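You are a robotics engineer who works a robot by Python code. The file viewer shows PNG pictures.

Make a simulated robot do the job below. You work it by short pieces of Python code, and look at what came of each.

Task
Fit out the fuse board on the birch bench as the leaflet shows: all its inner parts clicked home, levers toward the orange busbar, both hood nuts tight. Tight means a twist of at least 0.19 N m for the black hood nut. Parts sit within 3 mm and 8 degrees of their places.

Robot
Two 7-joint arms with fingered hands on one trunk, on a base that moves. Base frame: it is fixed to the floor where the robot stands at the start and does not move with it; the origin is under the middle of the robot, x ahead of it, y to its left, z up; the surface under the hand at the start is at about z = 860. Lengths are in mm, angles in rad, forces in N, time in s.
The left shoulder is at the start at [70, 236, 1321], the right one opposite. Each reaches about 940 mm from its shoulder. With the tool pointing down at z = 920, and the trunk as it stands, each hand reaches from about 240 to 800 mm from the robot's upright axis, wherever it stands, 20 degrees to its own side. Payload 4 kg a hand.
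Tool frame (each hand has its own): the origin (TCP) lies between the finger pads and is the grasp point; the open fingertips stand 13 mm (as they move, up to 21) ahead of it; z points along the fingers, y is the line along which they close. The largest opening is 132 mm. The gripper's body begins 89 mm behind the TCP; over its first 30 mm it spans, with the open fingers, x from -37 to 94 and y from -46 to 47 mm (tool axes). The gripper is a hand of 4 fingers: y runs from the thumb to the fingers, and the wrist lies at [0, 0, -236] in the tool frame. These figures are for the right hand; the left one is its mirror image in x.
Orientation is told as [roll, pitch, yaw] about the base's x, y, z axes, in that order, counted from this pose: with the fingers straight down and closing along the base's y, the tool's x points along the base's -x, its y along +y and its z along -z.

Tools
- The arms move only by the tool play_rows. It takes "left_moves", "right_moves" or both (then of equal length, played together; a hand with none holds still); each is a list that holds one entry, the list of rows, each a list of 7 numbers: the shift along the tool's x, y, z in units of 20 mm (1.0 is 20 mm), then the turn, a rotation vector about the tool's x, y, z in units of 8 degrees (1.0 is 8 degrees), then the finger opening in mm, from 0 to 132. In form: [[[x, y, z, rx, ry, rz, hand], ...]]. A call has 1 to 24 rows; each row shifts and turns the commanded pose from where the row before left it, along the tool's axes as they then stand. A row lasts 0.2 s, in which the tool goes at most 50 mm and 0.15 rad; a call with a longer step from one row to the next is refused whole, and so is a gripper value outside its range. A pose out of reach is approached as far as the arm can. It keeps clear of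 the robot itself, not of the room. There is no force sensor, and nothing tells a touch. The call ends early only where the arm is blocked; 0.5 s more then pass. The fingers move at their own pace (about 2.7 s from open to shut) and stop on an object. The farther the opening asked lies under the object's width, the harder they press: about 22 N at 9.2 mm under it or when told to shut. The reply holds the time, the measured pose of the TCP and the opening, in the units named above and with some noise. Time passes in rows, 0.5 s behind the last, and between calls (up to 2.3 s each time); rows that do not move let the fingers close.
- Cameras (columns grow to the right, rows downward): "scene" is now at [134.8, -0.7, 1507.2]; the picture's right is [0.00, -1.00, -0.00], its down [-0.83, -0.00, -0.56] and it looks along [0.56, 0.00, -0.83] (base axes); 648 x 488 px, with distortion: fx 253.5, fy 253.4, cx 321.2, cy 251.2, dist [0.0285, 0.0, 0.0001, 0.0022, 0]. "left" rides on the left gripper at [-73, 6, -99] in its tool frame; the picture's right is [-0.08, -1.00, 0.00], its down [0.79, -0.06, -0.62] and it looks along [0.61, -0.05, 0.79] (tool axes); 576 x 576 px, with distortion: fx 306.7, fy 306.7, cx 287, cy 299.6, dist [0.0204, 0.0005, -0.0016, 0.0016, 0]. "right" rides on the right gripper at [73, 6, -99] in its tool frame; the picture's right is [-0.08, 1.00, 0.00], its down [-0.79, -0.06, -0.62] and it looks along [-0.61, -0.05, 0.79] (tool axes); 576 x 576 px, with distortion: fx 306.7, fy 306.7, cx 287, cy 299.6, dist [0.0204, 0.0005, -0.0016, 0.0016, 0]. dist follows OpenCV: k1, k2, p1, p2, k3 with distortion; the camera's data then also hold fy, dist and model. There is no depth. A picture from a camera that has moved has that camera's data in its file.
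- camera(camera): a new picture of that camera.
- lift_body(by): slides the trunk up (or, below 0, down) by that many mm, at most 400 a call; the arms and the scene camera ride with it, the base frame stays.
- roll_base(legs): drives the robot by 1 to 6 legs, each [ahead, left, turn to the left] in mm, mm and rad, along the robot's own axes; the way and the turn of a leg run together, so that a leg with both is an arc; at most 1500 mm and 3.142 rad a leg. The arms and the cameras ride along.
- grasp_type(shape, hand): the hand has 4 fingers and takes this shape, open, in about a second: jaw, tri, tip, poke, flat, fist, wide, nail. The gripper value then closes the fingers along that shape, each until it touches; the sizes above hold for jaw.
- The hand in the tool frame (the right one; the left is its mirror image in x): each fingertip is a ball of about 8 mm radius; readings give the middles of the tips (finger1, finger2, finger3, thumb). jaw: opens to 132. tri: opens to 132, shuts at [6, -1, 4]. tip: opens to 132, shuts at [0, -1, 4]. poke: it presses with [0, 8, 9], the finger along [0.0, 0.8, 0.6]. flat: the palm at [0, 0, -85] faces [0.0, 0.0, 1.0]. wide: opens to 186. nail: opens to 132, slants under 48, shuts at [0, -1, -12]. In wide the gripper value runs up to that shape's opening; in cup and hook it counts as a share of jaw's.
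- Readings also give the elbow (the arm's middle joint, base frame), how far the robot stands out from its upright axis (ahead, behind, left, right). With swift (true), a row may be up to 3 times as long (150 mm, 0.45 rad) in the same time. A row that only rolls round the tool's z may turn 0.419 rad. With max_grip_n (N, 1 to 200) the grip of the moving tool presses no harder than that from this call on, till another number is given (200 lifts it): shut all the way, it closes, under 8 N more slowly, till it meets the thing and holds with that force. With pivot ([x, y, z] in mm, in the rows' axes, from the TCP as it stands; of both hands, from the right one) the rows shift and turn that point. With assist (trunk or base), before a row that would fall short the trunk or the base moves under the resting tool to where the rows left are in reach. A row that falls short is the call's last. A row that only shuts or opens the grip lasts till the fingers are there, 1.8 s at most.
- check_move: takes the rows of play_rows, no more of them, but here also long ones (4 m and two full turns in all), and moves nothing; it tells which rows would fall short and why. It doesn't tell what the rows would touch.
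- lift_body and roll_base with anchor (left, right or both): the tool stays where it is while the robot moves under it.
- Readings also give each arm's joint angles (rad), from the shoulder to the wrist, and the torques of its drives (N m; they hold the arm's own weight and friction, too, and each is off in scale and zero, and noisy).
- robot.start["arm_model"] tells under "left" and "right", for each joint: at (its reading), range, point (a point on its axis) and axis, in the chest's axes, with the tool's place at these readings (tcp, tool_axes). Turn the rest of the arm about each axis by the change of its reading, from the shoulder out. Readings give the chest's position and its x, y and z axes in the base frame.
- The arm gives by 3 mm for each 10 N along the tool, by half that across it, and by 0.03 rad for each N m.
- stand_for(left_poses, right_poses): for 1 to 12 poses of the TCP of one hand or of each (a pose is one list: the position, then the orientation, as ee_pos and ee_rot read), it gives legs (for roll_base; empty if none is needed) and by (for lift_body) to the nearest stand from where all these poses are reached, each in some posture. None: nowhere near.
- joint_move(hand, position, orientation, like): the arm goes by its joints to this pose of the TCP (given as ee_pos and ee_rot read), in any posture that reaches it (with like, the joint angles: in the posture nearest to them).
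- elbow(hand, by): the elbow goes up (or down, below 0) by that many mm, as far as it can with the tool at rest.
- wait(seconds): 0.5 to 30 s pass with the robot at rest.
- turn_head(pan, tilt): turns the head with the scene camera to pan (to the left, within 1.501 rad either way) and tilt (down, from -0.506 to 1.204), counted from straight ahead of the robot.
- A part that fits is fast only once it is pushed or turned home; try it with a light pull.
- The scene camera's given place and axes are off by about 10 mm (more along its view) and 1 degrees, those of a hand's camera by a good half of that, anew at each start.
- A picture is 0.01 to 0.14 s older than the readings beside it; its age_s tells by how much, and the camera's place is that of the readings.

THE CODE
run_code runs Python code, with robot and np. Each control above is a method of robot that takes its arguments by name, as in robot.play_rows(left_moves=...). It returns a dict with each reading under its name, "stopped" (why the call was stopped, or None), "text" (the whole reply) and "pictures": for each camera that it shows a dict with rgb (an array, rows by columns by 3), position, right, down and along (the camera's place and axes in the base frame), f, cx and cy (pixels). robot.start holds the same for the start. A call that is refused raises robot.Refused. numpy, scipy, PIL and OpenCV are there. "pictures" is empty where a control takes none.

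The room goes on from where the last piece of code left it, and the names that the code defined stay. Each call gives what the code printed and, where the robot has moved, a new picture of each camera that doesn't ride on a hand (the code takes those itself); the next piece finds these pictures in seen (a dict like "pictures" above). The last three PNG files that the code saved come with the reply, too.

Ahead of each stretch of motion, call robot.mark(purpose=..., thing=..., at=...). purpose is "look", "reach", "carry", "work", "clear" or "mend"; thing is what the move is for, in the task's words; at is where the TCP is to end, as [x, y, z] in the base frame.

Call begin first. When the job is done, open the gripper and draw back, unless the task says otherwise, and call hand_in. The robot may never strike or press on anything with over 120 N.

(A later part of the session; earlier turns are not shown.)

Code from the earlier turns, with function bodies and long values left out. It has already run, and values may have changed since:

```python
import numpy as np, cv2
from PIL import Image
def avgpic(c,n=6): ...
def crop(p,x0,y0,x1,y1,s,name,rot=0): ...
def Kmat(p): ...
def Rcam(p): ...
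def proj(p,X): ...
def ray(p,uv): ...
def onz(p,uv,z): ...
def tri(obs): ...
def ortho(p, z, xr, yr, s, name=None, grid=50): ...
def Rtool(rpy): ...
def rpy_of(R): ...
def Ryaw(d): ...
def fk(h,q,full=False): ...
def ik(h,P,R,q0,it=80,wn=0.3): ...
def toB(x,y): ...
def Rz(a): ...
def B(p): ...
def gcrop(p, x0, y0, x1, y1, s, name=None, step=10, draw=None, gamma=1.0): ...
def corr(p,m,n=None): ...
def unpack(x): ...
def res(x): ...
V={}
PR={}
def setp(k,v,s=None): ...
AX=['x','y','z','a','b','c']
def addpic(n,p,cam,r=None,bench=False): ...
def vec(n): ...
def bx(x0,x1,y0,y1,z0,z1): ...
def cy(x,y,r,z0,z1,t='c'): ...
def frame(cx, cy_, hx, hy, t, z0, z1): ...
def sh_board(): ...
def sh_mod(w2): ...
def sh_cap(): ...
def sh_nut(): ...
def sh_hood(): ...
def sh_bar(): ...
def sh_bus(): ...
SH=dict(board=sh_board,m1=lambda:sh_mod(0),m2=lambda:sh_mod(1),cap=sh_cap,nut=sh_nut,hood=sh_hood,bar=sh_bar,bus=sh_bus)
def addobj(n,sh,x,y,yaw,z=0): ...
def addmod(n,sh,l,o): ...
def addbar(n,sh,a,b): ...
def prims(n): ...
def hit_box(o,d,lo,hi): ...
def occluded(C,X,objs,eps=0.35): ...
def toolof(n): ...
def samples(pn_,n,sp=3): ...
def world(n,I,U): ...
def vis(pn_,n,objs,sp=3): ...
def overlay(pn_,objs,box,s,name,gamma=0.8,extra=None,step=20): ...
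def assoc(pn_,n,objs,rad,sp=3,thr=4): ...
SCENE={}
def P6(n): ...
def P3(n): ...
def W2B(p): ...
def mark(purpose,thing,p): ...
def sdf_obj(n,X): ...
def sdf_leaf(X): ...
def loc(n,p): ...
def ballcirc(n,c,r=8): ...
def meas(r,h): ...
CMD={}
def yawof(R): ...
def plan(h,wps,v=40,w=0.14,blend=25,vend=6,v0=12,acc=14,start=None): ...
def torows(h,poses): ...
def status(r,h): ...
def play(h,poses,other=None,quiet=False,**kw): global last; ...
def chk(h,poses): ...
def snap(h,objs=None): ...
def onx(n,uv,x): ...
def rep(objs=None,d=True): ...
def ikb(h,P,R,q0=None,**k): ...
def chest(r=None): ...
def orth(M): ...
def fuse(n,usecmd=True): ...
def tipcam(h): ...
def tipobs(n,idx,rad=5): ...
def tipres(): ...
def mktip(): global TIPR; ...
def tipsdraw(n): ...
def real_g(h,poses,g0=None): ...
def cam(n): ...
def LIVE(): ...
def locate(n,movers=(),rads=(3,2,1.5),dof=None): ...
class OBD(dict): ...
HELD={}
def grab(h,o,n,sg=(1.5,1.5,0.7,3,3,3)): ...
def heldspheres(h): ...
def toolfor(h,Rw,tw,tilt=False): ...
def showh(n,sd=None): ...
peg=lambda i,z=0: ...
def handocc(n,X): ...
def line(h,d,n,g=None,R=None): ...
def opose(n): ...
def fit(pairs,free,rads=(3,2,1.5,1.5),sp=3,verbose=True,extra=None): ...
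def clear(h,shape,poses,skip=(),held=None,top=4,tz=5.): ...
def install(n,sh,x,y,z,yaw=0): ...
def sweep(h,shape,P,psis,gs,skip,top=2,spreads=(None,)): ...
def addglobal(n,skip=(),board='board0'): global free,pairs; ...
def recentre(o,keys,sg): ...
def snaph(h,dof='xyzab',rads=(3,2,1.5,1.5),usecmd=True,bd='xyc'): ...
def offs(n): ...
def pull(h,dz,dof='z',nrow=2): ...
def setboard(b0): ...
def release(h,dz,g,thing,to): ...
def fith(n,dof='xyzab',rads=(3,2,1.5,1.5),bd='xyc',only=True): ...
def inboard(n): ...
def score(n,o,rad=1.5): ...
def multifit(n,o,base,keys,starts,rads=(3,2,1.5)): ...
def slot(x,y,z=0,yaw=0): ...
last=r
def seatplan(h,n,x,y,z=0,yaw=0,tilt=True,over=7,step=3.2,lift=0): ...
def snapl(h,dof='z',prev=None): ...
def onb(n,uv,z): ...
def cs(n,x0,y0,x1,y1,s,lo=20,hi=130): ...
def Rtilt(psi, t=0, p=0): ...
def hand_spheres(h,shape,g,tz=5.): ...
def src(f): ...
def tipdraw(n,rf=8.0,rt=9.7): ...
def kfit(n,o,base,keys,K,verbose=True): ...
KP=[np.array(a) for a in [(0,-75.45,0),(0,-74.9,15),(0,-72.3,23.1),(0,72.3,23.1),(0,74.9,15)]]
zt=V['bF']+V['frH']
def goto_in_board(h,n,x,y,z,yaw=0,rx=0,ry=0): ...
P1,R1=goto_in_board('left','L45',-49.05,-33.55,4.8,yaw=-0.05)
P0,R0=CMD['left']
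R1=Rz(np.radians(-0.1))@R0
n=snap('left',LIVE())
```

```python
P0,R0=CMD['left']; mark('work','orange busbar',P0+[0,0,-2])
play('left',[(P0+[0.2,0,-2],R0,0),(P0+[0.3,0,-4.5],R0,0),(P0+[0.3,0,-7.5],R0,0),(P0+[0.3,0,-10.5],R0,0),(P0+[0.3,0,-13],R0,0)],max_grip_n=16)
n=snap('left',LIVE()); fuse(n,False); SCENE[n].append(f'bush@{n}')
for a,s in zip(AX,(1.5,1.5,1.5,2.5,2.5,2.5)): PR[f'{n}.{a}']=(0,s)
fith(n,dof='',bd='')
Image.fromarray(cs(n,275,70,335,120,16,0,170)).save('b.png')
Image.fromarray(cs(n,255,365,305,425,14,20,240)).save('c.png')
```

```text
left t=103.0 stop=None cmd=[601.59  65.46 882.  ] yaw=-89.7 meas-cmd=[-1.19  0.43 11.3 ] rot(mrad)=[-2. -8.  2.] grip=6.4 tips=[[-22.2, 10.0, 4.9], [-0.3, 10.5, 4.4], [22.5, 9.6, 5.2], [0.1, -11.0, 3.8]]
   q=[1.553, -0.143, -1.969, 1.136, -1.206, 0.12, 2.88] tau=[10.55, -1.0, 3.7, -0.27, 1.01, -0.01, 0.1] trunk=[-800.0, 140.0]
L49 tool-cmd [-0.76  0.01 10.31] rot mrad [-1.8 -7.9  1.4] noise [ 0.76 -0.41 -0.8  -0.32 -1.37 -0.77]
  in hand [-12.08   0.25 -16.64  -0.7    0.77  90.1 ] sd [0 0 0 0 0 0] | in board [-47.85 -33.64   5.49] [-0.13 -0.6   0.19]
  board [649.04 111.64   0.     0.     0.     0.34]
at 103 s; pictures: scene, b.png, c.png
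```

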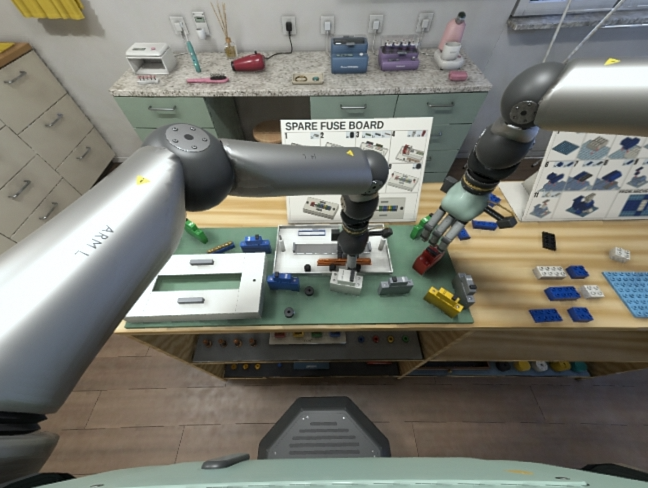

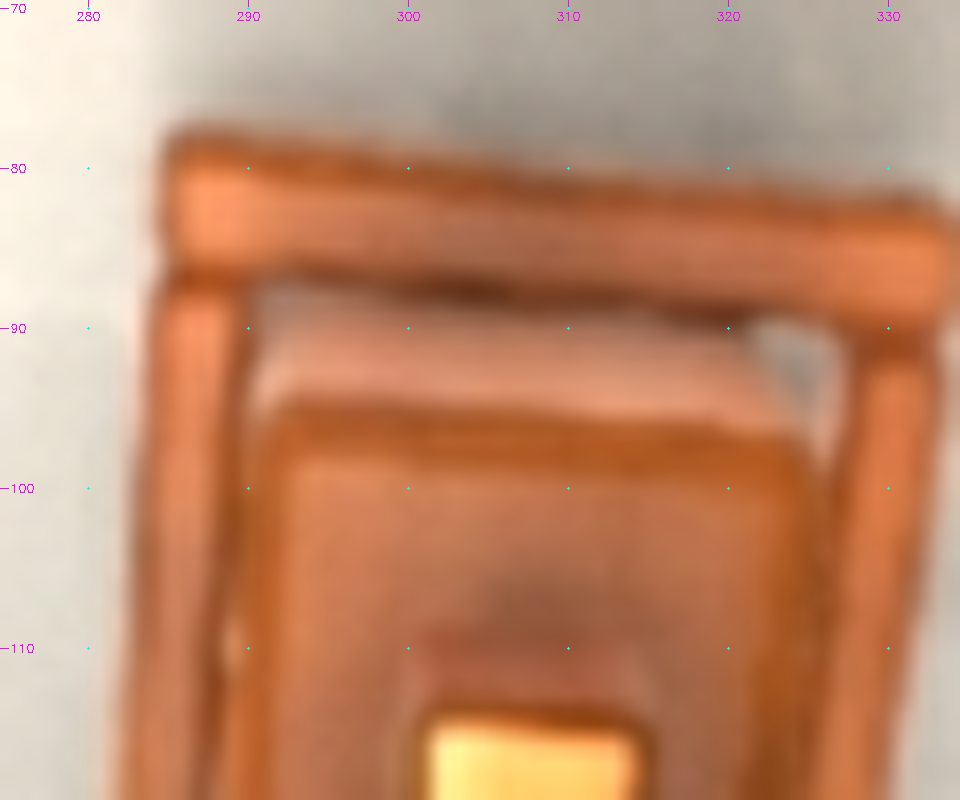

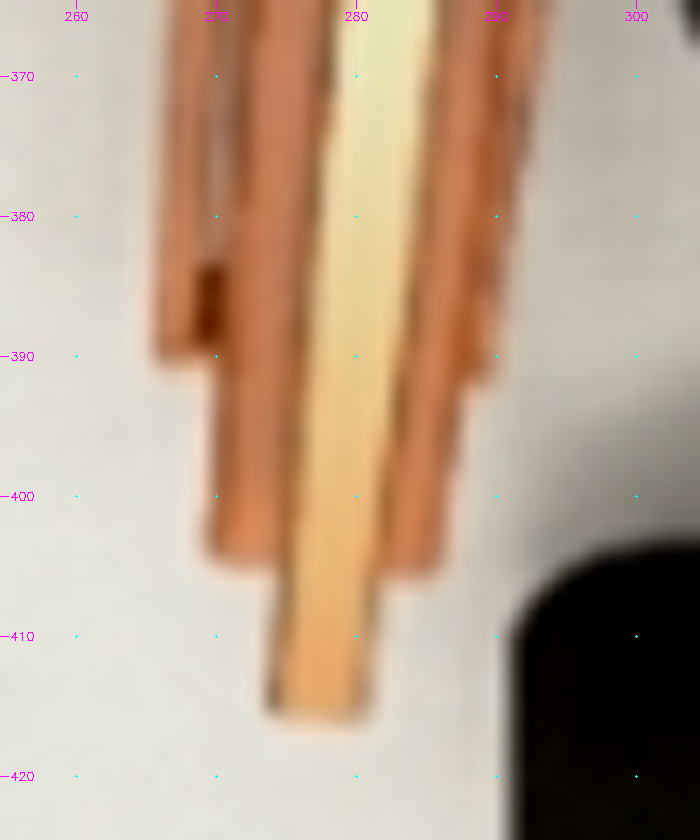

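```python
recentre('bush','xyzabc',(.5,1,1,2,3,1))
kfit('L49','bush@L49','bush','xyzabc',list(zip(KP,[(307.1,89.3),(307.8,98.3),(307.9,114.8),(277.2,416.0),(277.6,405.3)]))); showh('L49')
P0,R0=CMD['left']
play('left',[(P0+[0,0,5],R0,0),(P0+[0,0,10],R0,0),(P0+[0,0,14],R0,0)])
n=snap('left',LIVE()); fuse(n,False); SCENE[n].append(f'bush@{n}')
for a,s in zip(AX,(1.5,1.5,1.5,2.5,2.5,2.5)): PR[f'{n}.{a}']=(0,s)
fith(n,dof='',bd='')
Image.fromarray(cs(n,275,70,335,120,16,0,170)).save('b.png')
Image.fromarray(cs(n,255,365,305,425,14,20,240)).save('c.png')
```

```text
bush [-12.23  -0.96 -15.42  -0.89   1.31  90.26] res px [-0.2  0.1  0.3 -0.1 -0.2  0.  -0.  -0.1  0.   0. ] sd [0.1  0.11 0.27 0.17 0.29 0.05]
L49 tool-cmd [-0.76  0.01 10.31] rot mrad [-1.8 -7.9  1.4] noise [ 0.76 -0.41 -0.8  -0.32 -1.37 -0.77]
  in hand [-12.23  -0.96 -15.42  -0.89   1.31  90.26] sd  | in board [-49.09 -33.5    6.68] [-0.33 -0.07  0.36]
left t=104.1 stop=None cmd=[601.59  65.46 896.  ] yaw=-89.7 meas-cmd=[-1.37  1.32 -1.3 ] rot(mrad)=[ 2.  0. -1.] grip=5.8 tips=[[-22.8, 11.0, 4.5], [0.3, 11.5, 5.1], [22.5, 9.6, 5.2], [0.1, -11.0, 3.8]]
   q=[1.557, -0.134, -1.958, 1.154, -1.215, 0.119, 2.887] tau=[21.43, -0.09, 10.41, -0.65, 0.03, 0.23, 0.18] trunk=[-800.0, 140.0]
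L50 tool-cmd [-1.23  0.12 -2.4 ] rot mrad [-0.6 -1.1  0.8] noise [ 0.57 -0.03 -0.17 -2.6  -1.57  0.38]
  in hand [-12.23  -0.96 -15.42  -0.89   1.31  90.26] sd [0 0 0 0 0 0] | in board [-49.66 -33.37   7.99] [-0.25  0.32  0.32]
  board [649.04 111.64   0.     0.     0.     0.34]
at 104 s; pictures: scene, b.png, c.png
```

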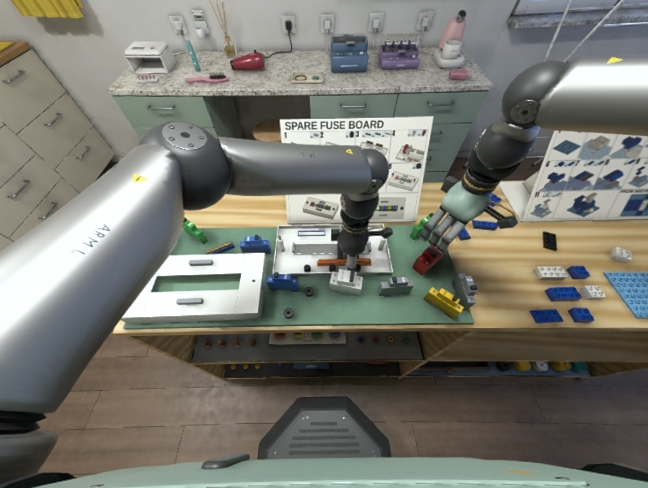

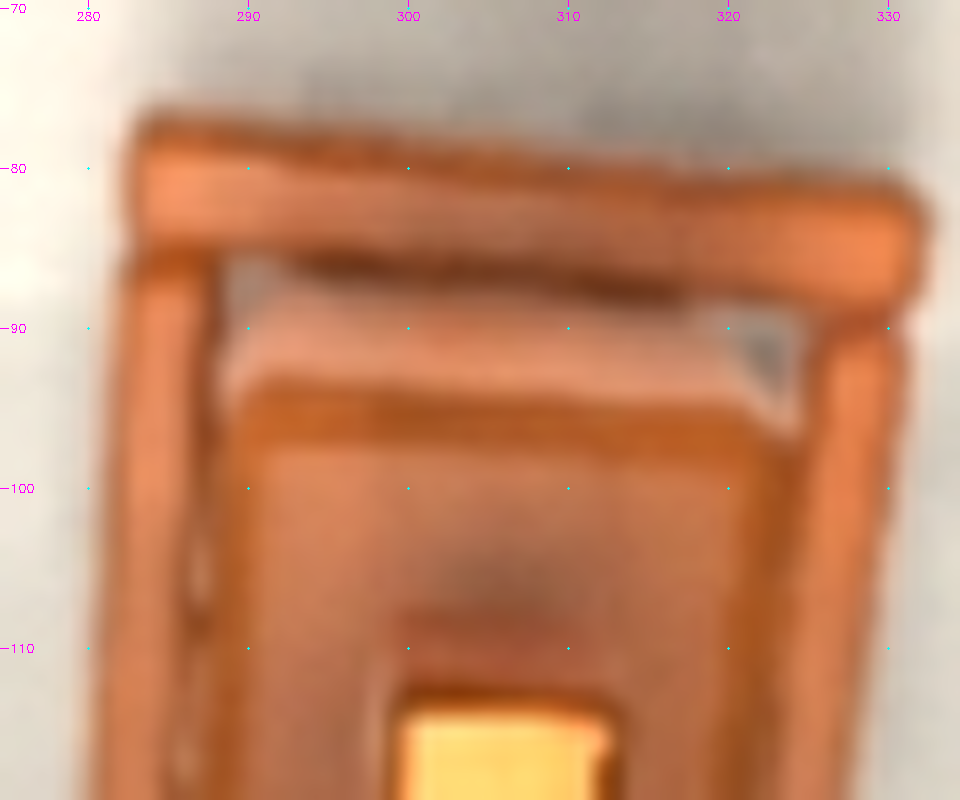

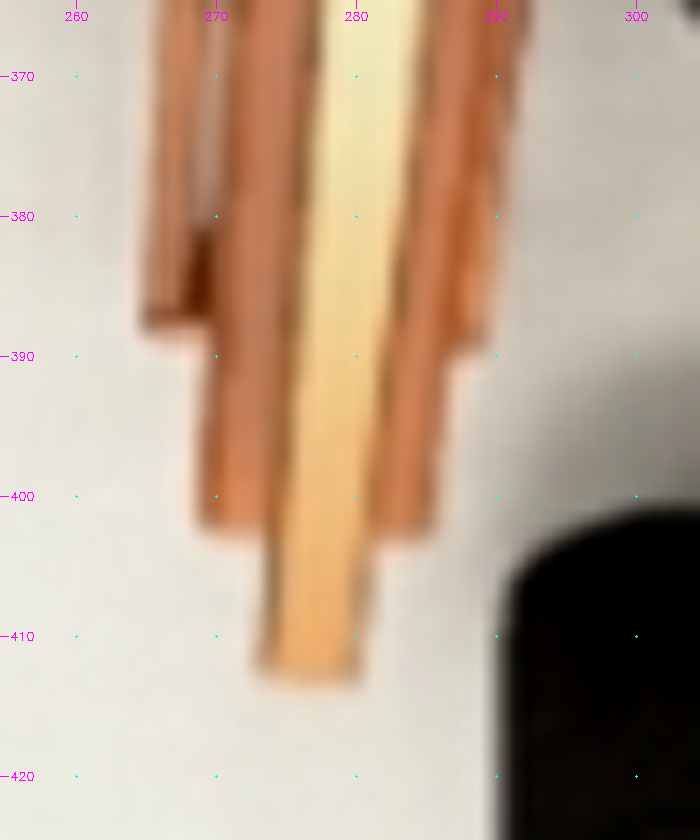

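```python
install('busI','bus',V['oV'],V['oW'],V['bF']); HELD.pop('left')
SH['bus']=lambda:[bx(-5,5,-75,75,0,V['busH']),bx(-V['cbW'],V['cbW'],-V['cbL'],V['cbL'],V['busH'],V['cbH'])]
Rt,Pt=toolof('L50')
for dx in (0,1):
  for g in (13,15): print(dx,g,clear('left','jaw',[(Pt+[dx,0,dz],Rt,g) for dz in (0,5,10,20,40)],top=4))
yb=vec('bbar')[5]
for s in (-15,-12,-6,0):
  for t in (0,3,6):
    Pg=loc('bbar',[1,s,25.5]); Rg=Rtilt(270+yb,t)
    Rw,tw=slot(V['gV'],V['bW2']); P=tw+Rw@np.array([1,s,25.5])
    print(s,t,clear('left','jaw',[(Pg+[0,0,dz],Rg,17) for dz in (0,5,10,20,30,40,60)],top=3),'|',clear('left','jaw',[(P,Rtilt(270.3,t),15)],top=2))
print(ikb('left',Pg,Rtilt(299.5,3)))
```

```text
0 13 [('busI', (1.5, 'thumbtip')), ('rcd', (2.3, 'thumb2')), ('board', (2.8, 'outtip')), ('capP2', (5.5, 'thumbtip'))]
0 15 [('rcd', (1.6, 'thumb2')), ('busI', (2.5, 'thumbtip')), ('board', (3.5, 'thumbtip')), ('capP2', (5.4, 'thumbtip'))]
1 13 [('busI', (0.5, 'thumbtip')), ('board', (2.4, 'thumbtip')), ('rcd', (3.3, 'thumb2')), ('capP2', (5.6, 'thumbtip'))]
1 15 [('busI', (1.5, 'thumbtip')), ('rcd', (2.6, 'thumb2')), ('board', (3.1, 'thumbtip')), ('capP2', (5.5, 'thumbtip'))]
-15 0 [('bbar', (3.2, 'thumbtip')), ('hood', (6.5, 'thumb1')), ('mat', (12.5, 'midtip'))] | [('board', (1.0, 'outtip')), ('mat', (19.0, 'midtip'))]
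-15 3 [('bbar', (2.5, 'thumbtip')), ('hood', (4.4, 'thumb1')), ('mat', (11.6, 'thumbtip'))] | [('board', (1.6, 'outtip')), ('mat', (18.1, 'thumbtip'))]
-15 6 [('bbar', (1.9, 'thumbtip')), ('hood', (2.2, 'thumb1')), ('mat', (10.6, 'thumbtip'))] | [('board', (2.2, 'outtip')), ('mat', (17.2, 'thumbtip'))]
-12 0 [('bbar', (3.2, 'thumbtip')), ('hood', (5.4, 'thumb1')), ('mat', (12.5, 'midtip'))] | [('board', (1.0, 'outtip')), ('mat', (19.0, 'midtip'))]
-12 3 [('bbar', (2.5, 'thumbtip')), ('hood', (3.2, 'thumb1')), ('mat', (11.6, 'thumbtip'))] | [('board', (1.6, 'outtip')), ('mat', (18.1, 'thumbtip'))]
-12 6 [('hood', (1.2, 'thumb1')), ('bbar', (1.9, 'thumbtip')), ('mat', (10.6, 'thumbtip'))] | [('board', (2.2, 'outtip')), ('mat', (17.2, 'thumbtip'))]
-6 0 [('hood', (3.0, 'thumb1')), ('bbar', (3.2, 'thumbtip')), ('grnL', (10.5, 'out1'))] | [('board', (1.0, 'outtip')), ('mat', (19.0, 'midtip'))]
-6 3 [('hood', (1.1, 'thumb1')), ('bbar', (2.5, 'thumbtip')), ('mat', (11.6, 'thumbtip'))] | [('board', (1.6, 'outtip')), ('mat', (18.1, 'thumbtip'))]
-6 6 [('hood', (-1.1, 'thumb1')), ('bbar', (1.9, 'thumbtip')), ('mat', (10.6, 'thumbtip'))] | [('board', (2.2, 'outtip')), ('mat', (17.2, 'thumbtip'))]
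0 0 [('hood', (0.7, 'thumb1')), ('bbar', (3.2, 'thumbtip')), ('grnL', (8.2, 'out1'))] | [('board', (1.0, 'outtip')), ('mat', (19.0, 'midtip'))]
0 3 [('hood', (-1.2, 'thumb1')), ('bbar', (2.5, 'thumbtip')), ('grnL', (10.1, 'out1'))] | [('board', (1.6, 'outtip')), ('mat', (18.1, 'thumbtip'))]
0 6 [('hood', (-3.0, 'thumb1')), ('bbar', (1.9, 'thumbtip')), ('mat', (10.6, 'thumbtip'))] | [('board', (2.2, 'outtip')), ('mat', (17.2, 'thumbtip'))]
(array([ 1.45,  0.71, -1.73,  1.36, -1.3 , -0.09,  2.73]), np.float64(2.7847474288855413e-13), np.float64(3.9582861187755657e-16), np.float64(0.1701314527751716))
at 104 s; pictures: none, as the robot has not moved
```

```python
P0,R0=CMD['left']; c=P0+[0,0,-2.6]
mark('clear','orange busbar',c+[5,0,60])
play('left',[(c,R0,0),(c,R0,14)],quiet=True,max_grip_n=10); status(last,'left')
dP,dR=offs('L48')
yb=vec('bbar')[5]; Pg=loc('bbar',[1,-12,25.5]); Rg=Rtilt(270+yb,2)
up=[(c+[1,0,22],R0,14,14),(c+[8,8,92],R0,17,30)]
pl=plan('left',up+[(Pg+[0,-25,100],Rg,17,42),(Pg-dP+[1,0,32],Rg,17,22)],v0=6)
print(len(pl),clear('left','jaw',[(p+dP,r,g) for p,r,g in real_g('left',pl)],top=6)); print(chk('left',pl))
```

```text
left t=106.0 stop=None cmd=[601.59  65.46 893.4 ] yaw=-89.7 meas-cmd=[-3.33  1.53  0.7 ] rot(mrad)=[ 2.  1. -1.] grip=12.8 tips=[[-23.0, 14.8, 6.0], [0.4, 14.6, 6.8], [23.3, 15.0, 5.6], [-0.3, -16.4, 4.3]]
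   q=[1.553, -0.136, -1.96, 1.145, -1.215, 0.12, 2.88] tau=[20.46, 0.46, 8.33, -1.25, 0.12, 0.02, 0.1] trunk=[-800.0, 140.0]
17 [('rcd', (2.9, 'thumb2')), ('busI', (4.6, 'outtip')), ('capP2', (7.4, 'thumbtip')), ('board', (11.7, 'thumbtip')), ('mat', (21.0, 'thumbtip')), ('hood', (22.3, 'thumbtip'))]
every row is in reach
left fingertips at the last pose, as now bent (base frame): [[779.0, 191.0, 923.0], [775.0, 214.0, 923.0], [770.0, 236.0, 923.0], [744.0, 207.0, 924.0]]
at 106 s; pictures: scene
```

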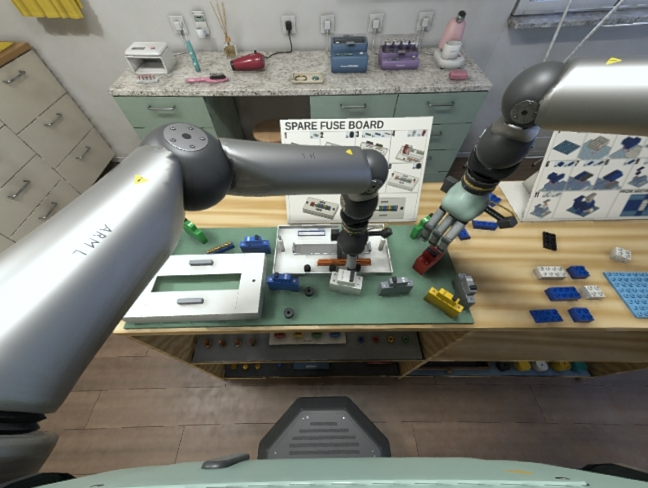

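```python
pl=[(p,r,18 if g==17 else g) for p,r,g in pl]
play('left',pl[:4],quiet=True) if False else None
mark('reach','blue bar',Pg)
play('left',pl)
n=snap('left',LIVE()); fuse(n); d=locate(n,['bbar'])
overlay(n,LIVE(),(0,0,576,576),2,'a.png',step=0)
overlay(n,LIVE(),(230,130,350,340),5,'b.png',step=0)
```

```text
left t=110.6 stop=None cmd=[660.63 431.52 927.52] yaw=-60.5 meas-cmd=[-2.34  1.65  0.28] rot(mrad)=[ 2.  2. -1.] grip=16.4 tips=[[-22.7, 17.1, 5.6], [-0.5, 17.7, 5.8], [22.8, 17.0, 6.1], [-0.1, -17.7, 3.5]]
   q=[1.693, 0.653, -2.046, 1.426, -1.178, 0.115, 2.855] tau=[19.8, -0.98, 9.5, -1.73, -0.01, -0.03, 0.17] trunk=[-800.0, 140.0]
L51 tool [658.79 432.33 927.06] tool-cmd [-1.84  0.81 -0.47] rot mrad [ 1.5  1.4 -2.5] noise [-0.26  0.25 -0.32 -1.5  -0.69  0.02]
   bbar [650.99 441.16   0.     0.     0.    29.49] sd [0.05 0.06 0.06]
at 111 s; pictures: scene, a.png, b.png
```

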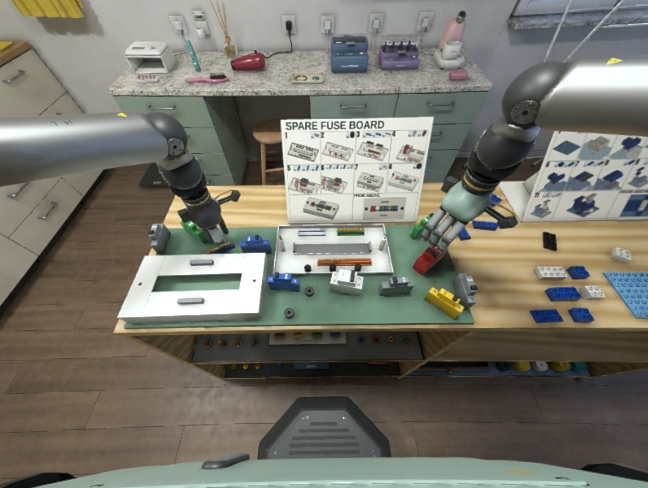

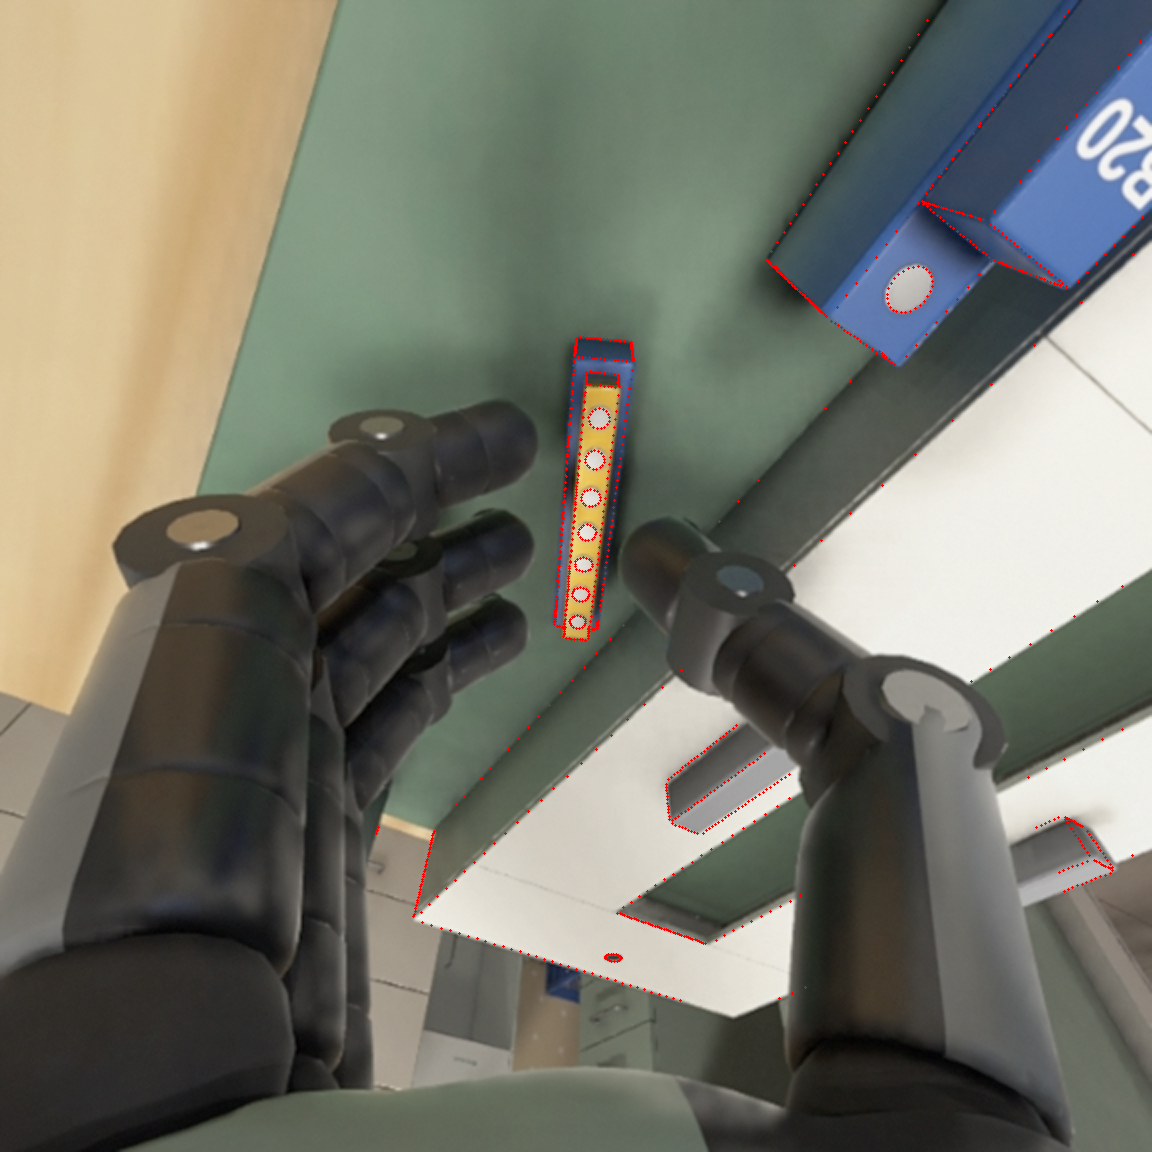

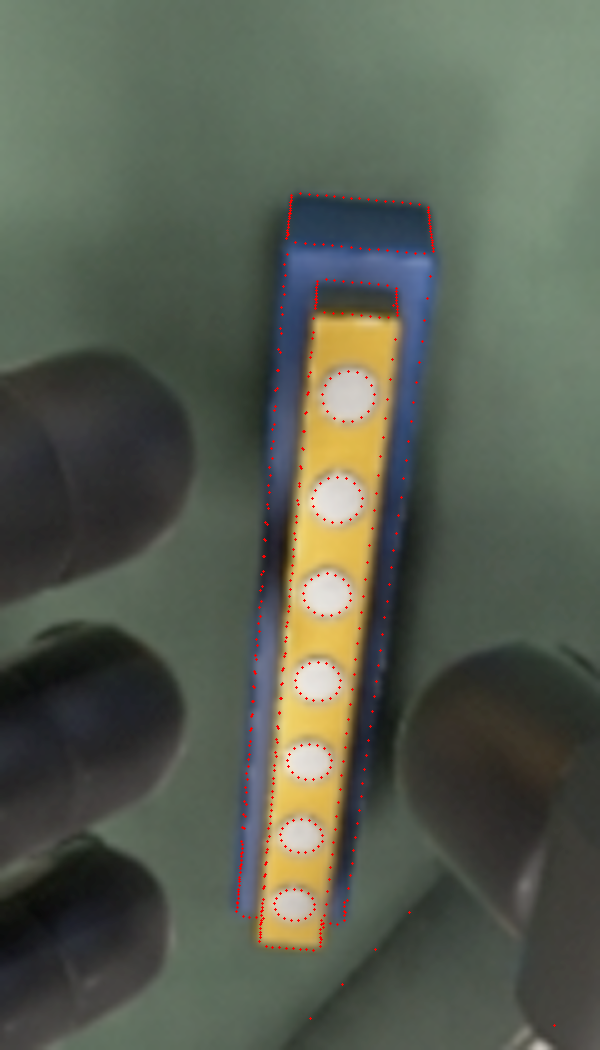

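```python
dP,dR=offs('L51'); yb=vec('bbar')[5]
Pg=loc('bbar',[0.7,-11.5,25.3]); Rg=Rtilt(270+yb,2); Rc=dR.T@Rg
print(clear('left','jaw',[(Pg+[0,0,dz],Rg,17) for dz in (0,5,10,20,30)],top=3))
play('left',plan('left',[(Pg-dP+[0,0,16],Rc,18,14),(Pg-dP,Rc,18,10)],vend=4))
n=snap('left',LIVE()); fuse(n); d=locate(n,['bbar']); nb=n
R,t=toolof(n); Rb,tb=opose('bbar'); q=Rb.T@(t-tb); print('tool in bar',q)
if abs(q[0]-0.7)<1.5 and abs(q[2]-25.3)<1.2:
    grab('left','bbar',n)
    play('left',[(CMD['left'][0],CMD['left'][1],0)],max_grip_n=10)
    n=snap('left',LIVE()); fuse(n); SCENE[n].append(f'bbarh@{n}')
    fit([(n,o) for o in LIVE()],P6(n),rads=(3,2,1.5))
    Image.fromarray(np.hstack([cs(nb,250,170,340,380,5,0,220),cs(n,250,170,340,380,5,0,220)])).save('a.png')
```

```text
[('bbar', (2.9, 'thumbtip')), ('hood', (3.5, 'thumb1')), ('mat', (11.7, 'thumbtip'))]
left t=111.5 stop=None cmd=[659.11 430.69 896.08] yaw=-60.4 meas-cmd=[-0.6   1.82  1.72] rot(mrad)=[ 5.  5. -4.] grip=16.4 tips=[[-22.7, 17.1, 5.6], [-0.5, 17.7, 5.8], [22.8, 17.0, 6.1], [-0.1, -17.7, 3.5]]
   q=[1.628, 0.637, -2.047, 1.388, -1.134, 0.087, 2.843] tau=[20.39, -0.28, 9.25, -0.98, 0.17, -0.14, 0.14] trunk=[-800.0, 140.0]
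L52 tool [657.97 431.68 894.87] tool-cmd [-1.14  0.99 -1.21] rot mrad [ 4.7  4.5 -4.9] noise [-0.03 -0.01 -1.22 -0.39 -0.33 -1.04]
   bbar [650.99 441.2    0.     0.     0.    29.33] sd [0.05 0.06 0.06]
tool in bar [  1.42 -11.72  24.55]
bbarh [-11.62  -2.24 -24.54  -0.25   1.94  89.98]
left t=112.5 stop=None cmd=[659.11 430.69 896.08] yaw=-60.4 meas-cmd=[-1.4   1.04  0.82] rot(mrad)=[ 4.  4. -4.] grip=8.5 tips=[[-23.4, 10.5, 5.2], [-0.4, 10.7, 5.1], [23.5, 11.7, 6.0], [-0.1, -13.6, 3.2]]
   q=[1.63, 0.639, -2.047, 1.389, -1.134, 0.087, 2.843] tau=[20.04, -0.35, 8.9, -1.11, 0.02, -0.13, 0.14] trunk=[-800.0, 140.0]
n 281 med|e| 0.32 last step 0.55
at 113 s; pictures: scene, a.png
```

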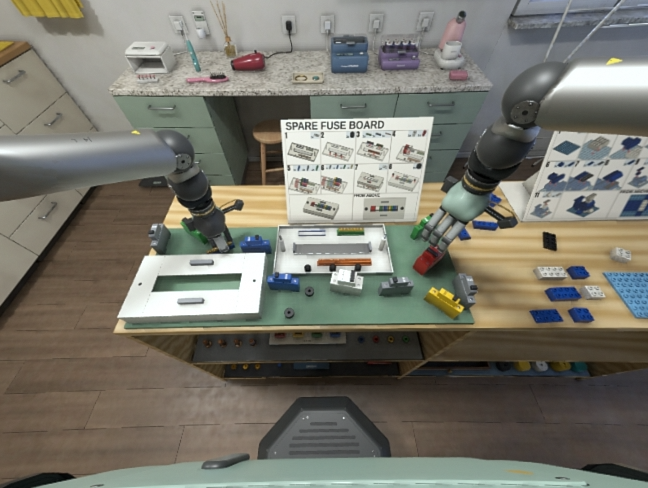

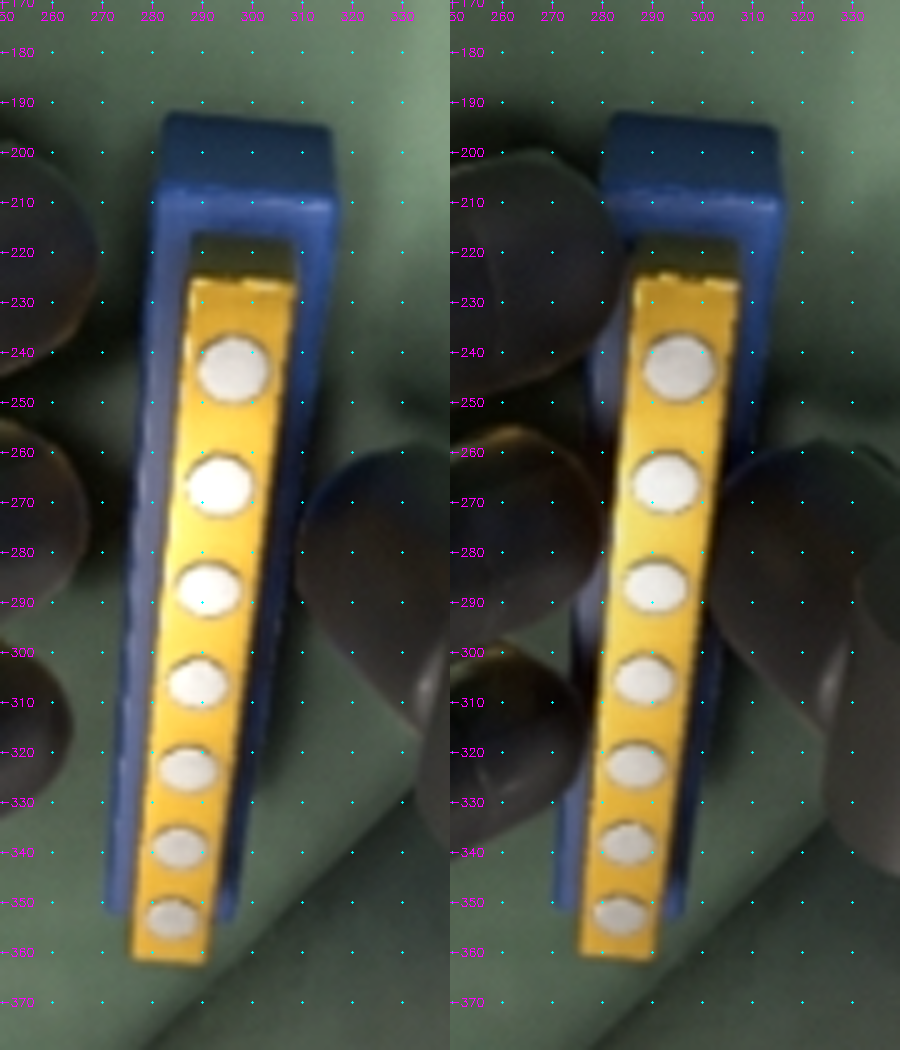

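```python
V['bbarh.y']+=0.4
dP,dR=offs('L52')
Rw,tw=slot(V['gV'],V['bW2']); Pt,Rt=toolfor('left',Rw,tw,True); print(Pt,yawof(Rt))
P0,R0=CMD['left']
wp=[(P0+[1,0.5,18],R0,0,12),(P0+[14,-10,72],R0,0,28),(np.r_[Pt[:2]+[0,25],972],Rt,0,40),(Pt-dP+[-8,0,26],Rt,0,18)]
pl=plan('left',wp,v0=6)
print(len(pl),clear('left','jaw',[(p+dP,r,8) for p,r,g in pl[1:]],held=heldspheres('left'),top=6)); c_=chk('left',pl); print(c_)
if c_.startswith('every'):
    mark('carry','blue bar',Pt)
    play('left',pl)
    n=snap('left',LIVE()); fuse(n); SCENE[n].append(f'bbarh@{n}'); fith(n,dof='')
    overlay(n,SCENE[n],(0,0,576,576),2,'a.png',step=0)
    Image.fromarray(np.hstack([cs('L53',240,150,340,380,5,0,220),cs(n,240,150,340,380,5,0,220)])).save('b.png')
```

```text
[711.98 160.13 901.33] -89.64226495110934
14 [('hood', (16.0, 'held')), ('blu2', (17.9, 'held')), ('board', (22.0, 'held')), ('mat', (22.3, 'held')), ('grnL', (23.5, 'out1')), ('gbarI', (41.4, 'held'))]
every row is in reach
left fingertips at the last pose, as now bent (base frame): [[723.0, -88.0, 924.0], [729.0, -66.0, 924.0], [736.0, -44.0, 924.0], [706.0, -58.0, 925.0]]
left t=116.3 stop=None cmd=[705.11 159.14 928.54] yaw=-89.6 meas-cmd=[-1.96  1.5  -0.34] rot(mrad)=[ 3. -0.  2.] grip=6.3 tips=[[-22.6, 8.8, 4.7], [0.5, 9.8, 4.4], [23.6, 10.0, 4.6], [0.3, -11.9, 2.2]]
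   q=[1.635, -0.045, -2.056, 0.927, -1.189, 0.302, 2.595] tau=[23.12, 0.97, 7.45, -2.61, 0.14, -0.1, 0.1] trunk=[-800.0, 140.0]
L54 tool-cmd [-1.53  0.58 -0.81] rot mrad [ 3.4 -1.2  2.2] noise [-0.01 -0.01 -0.54  0.27 -0.48 -0.03]
  in hand [-11.62  -1.84 -24.54  -0.25   1.94  89.98] sd [0 0 0 0 0 0] | in board [53.78 59.41 32.92] [ 0.19 -0.07  0.05]
  board [649.15 111.72   0.     0.     0.     0.41]
at 116 s; pictures: scene, a.png, b.png
```

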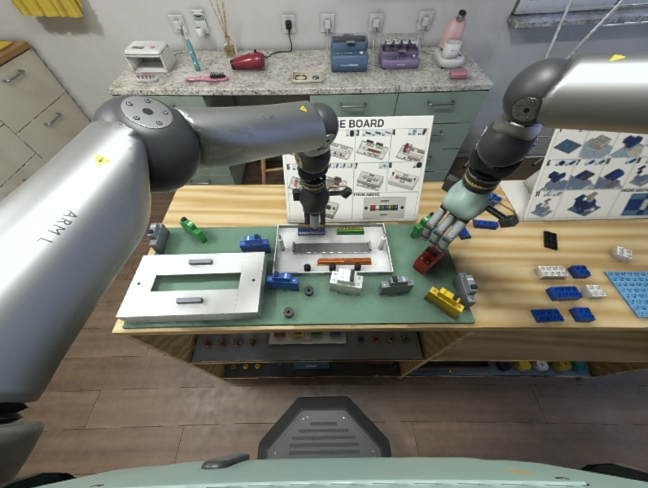

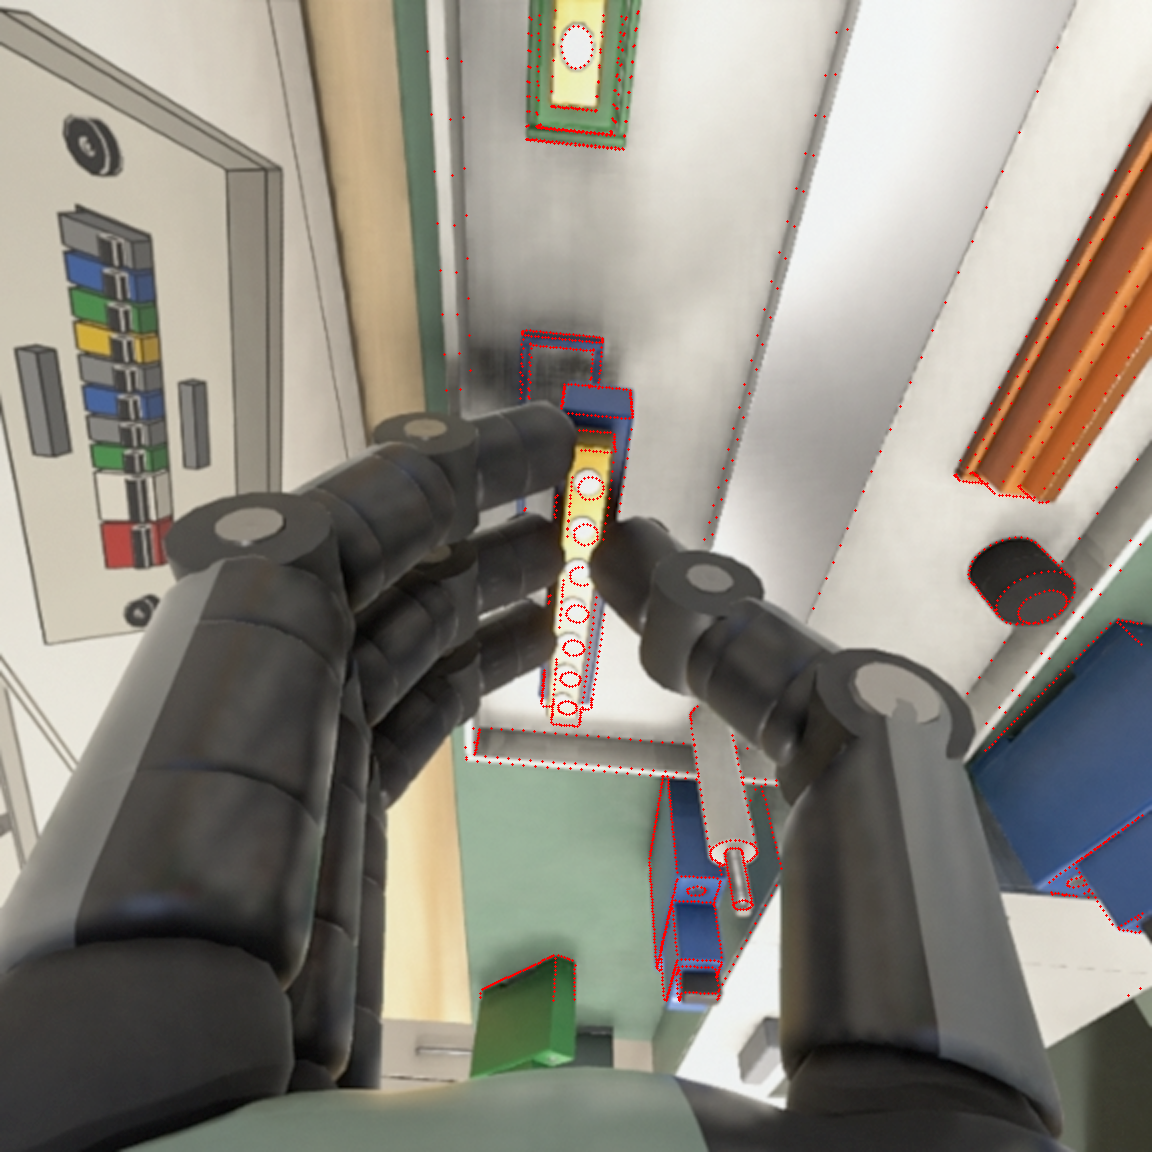

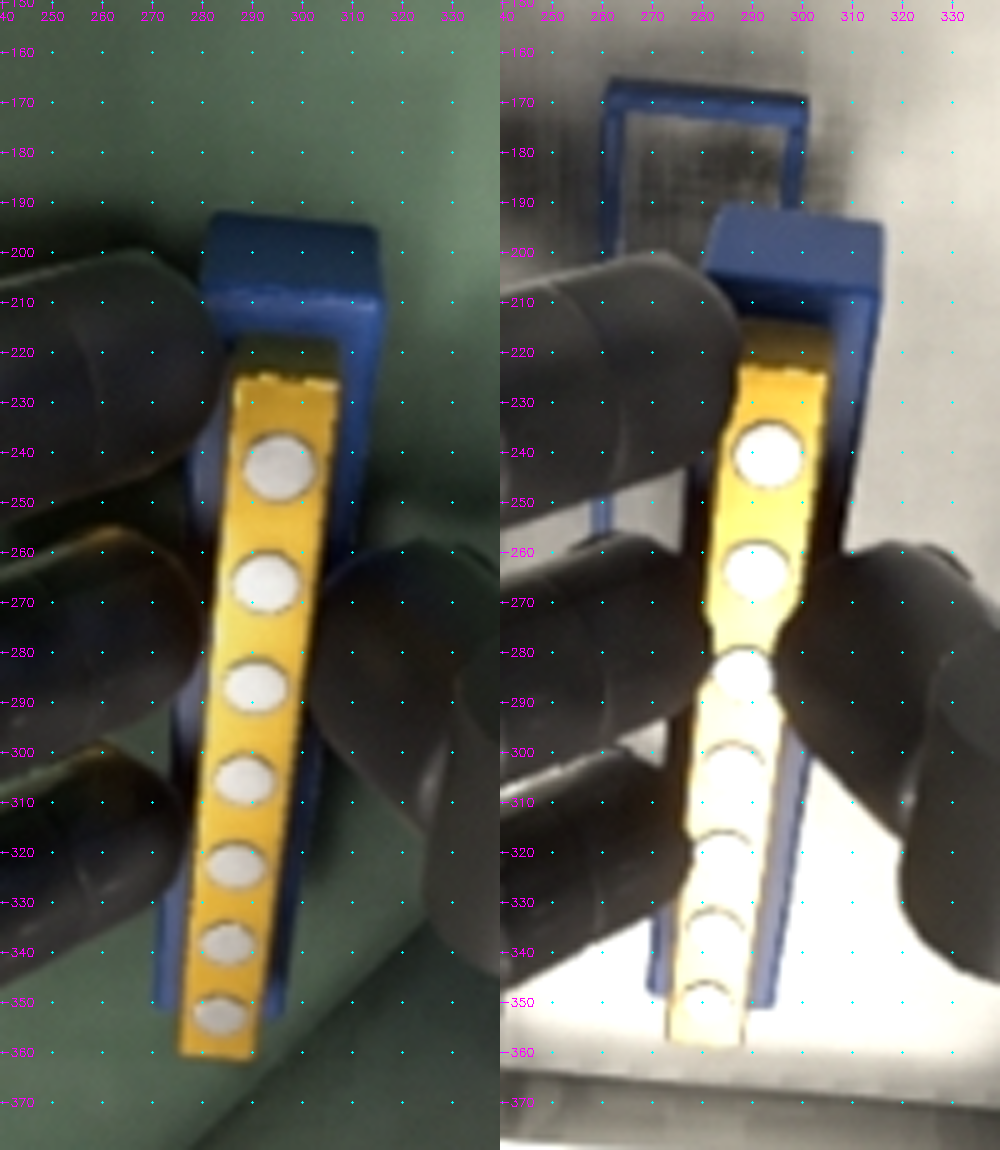

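```python
Image.fromarray(np.hstack([cs('L52',272,185,324,257,12,0,200),cs('L54',272,185,324,257,12,20,255)])).save('a.png')
Image.fromarray(np.hstack([cs('L52',262,330,305,370,14,0,200),cs('L54',262,330,305,370,14,60,255)])).save('b.png')
Image.fromarray(cs('L54',250,155,320,205,14,0,200)).save('c.png')
```

```text
at 116 s; pictures: a.png, b.png, c.png
```

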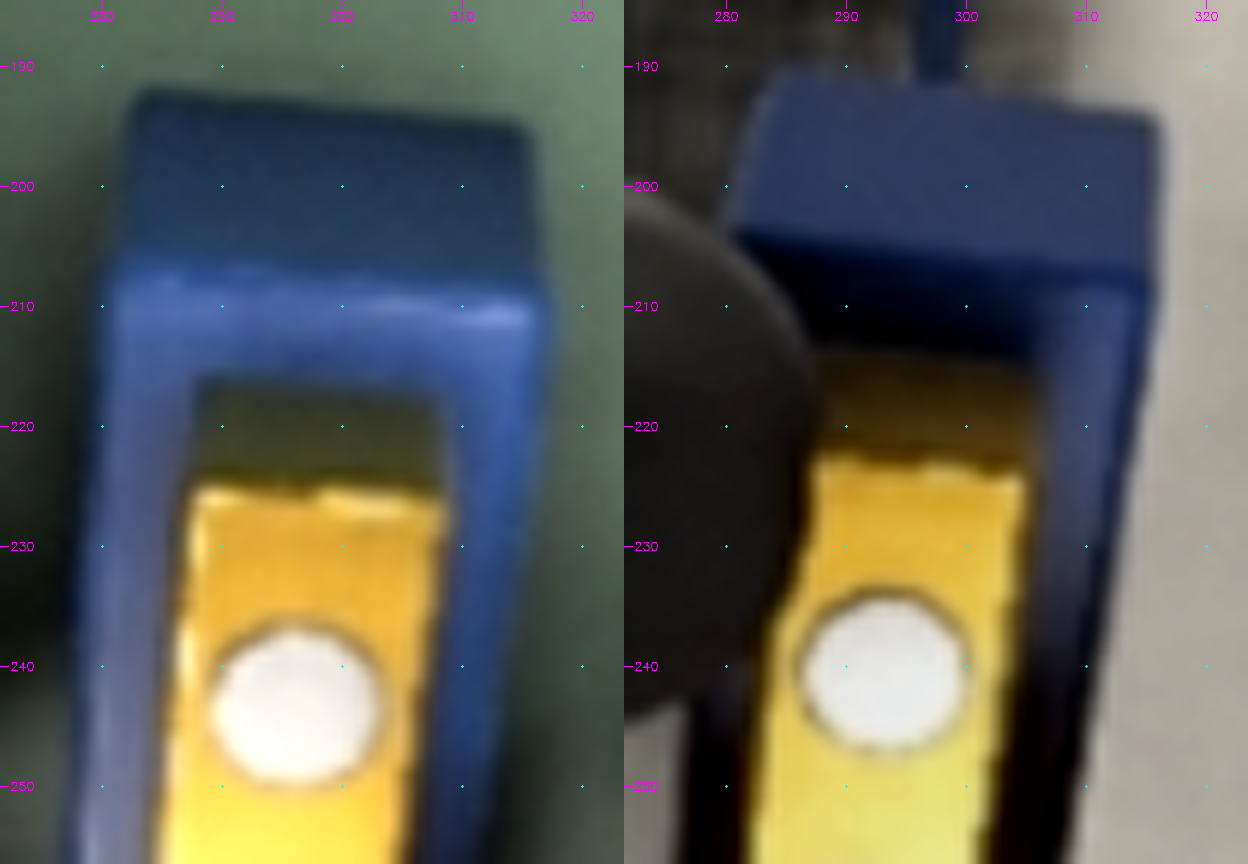

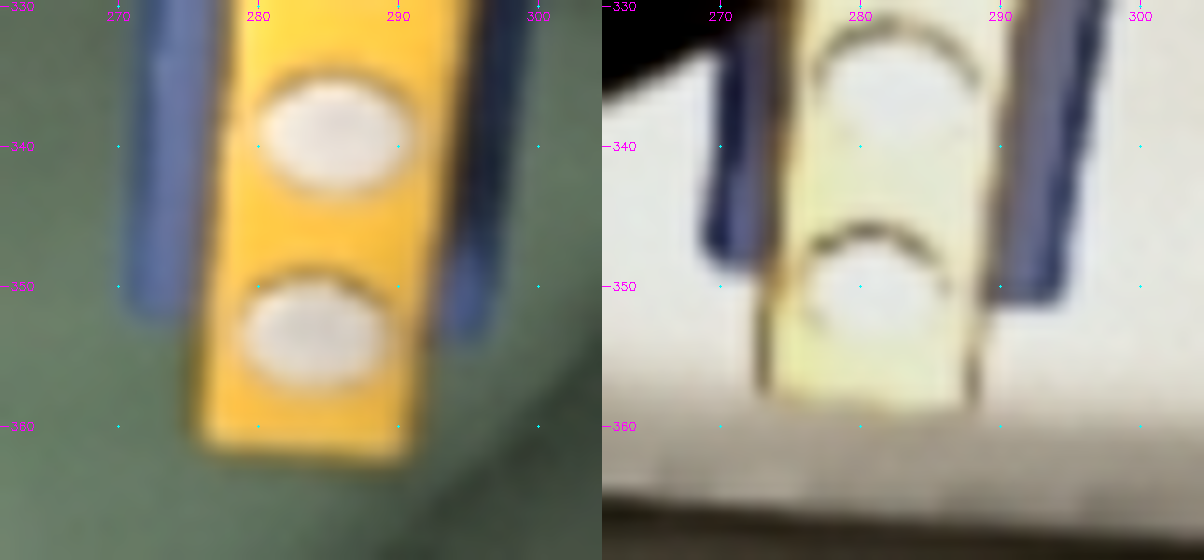

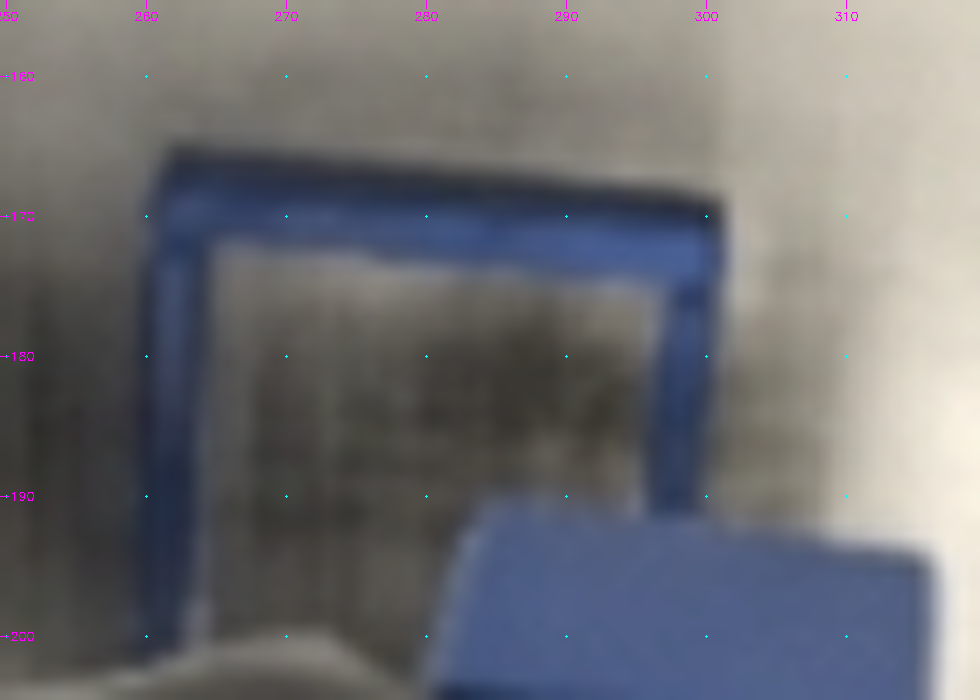

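```python
Rb,tb=opose('bbar')
k52=[((299.0,193.2),0),((298.6,207.3),14.5),((296.2,243.3),24.3),((298.1,225.3),23.4),((284.0,353.2),24.3),((283.3,362.3),23.4),((283.5,353.4),15)]
KB=[]
for uv,z in k52:
    q=(onz(cam('L52'),uv,V['z0']+z).ravel()-tb)@Rb; KB.append(q); print(q)
k54=[(299.9,192.2),(298.0,205.8),(293.2,240.6),(295.5,223.2),(281.0,350.0),(280.6,359.0),(281.6,350.3)]
recentre('bbarh','xyzabc',(1,2,2,2,8,1))
kfit('L54','bbarh@L54','bbarh','xyzabc',list(zip(KB,k54))); showh('L54')
print(onb('L54',[(264.3,171.6),(296.8,174.9),(260.2,169),(301.4,172)],zt), onb('L54',[(261.8,165),(301.2,168.7)],V['bF']))
```

```text
[  0.08 -39.89   0.  ]
[  0.16 -39.87  14.5 ]
[ -0.  -30.4  24.3]
[ -0.01 -36.97  23.4 ]
[ 0.06 29.21 24.3 ]
[-0.12 37.05 23.4 ]
[-0.07 39.94 15.  ]
bbarh [-11.95  -2.45 -26.78  -0.24   5.23  89.48] res px [ 0.2 -0.  -0.4 -0.1  0.3  0.2  0.  -0.1  0.1 -0.1 -0.1 -0.   0.   0.2] sd [0.24 0.12 0.3  0.22 0.34 0.09]
L54 tool-cmd [-1.53  0.58 -0.81] rot mrad [ 3.4 -1.2  2.2] noise [-0.01 -0.01 -0.54  0.27 -0.48 -0.03]
  in hand [-11.95  -2.45 -26.78  -0.24   5.23  89.48] sd  | in board [53.25 59.75 30.67] [ 0.21  3.23 -0.42]
[[69.62 19.15 10.45]
 [54.67 19.26 10.45]
 [71.52 18.19 10.45]
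 [52.71 17.81 10.45]] [[71.21 17.53  6.48]
 [52.83 17.52  6.48]]
at 116 s; pictures: none, as the robot has not moved
```

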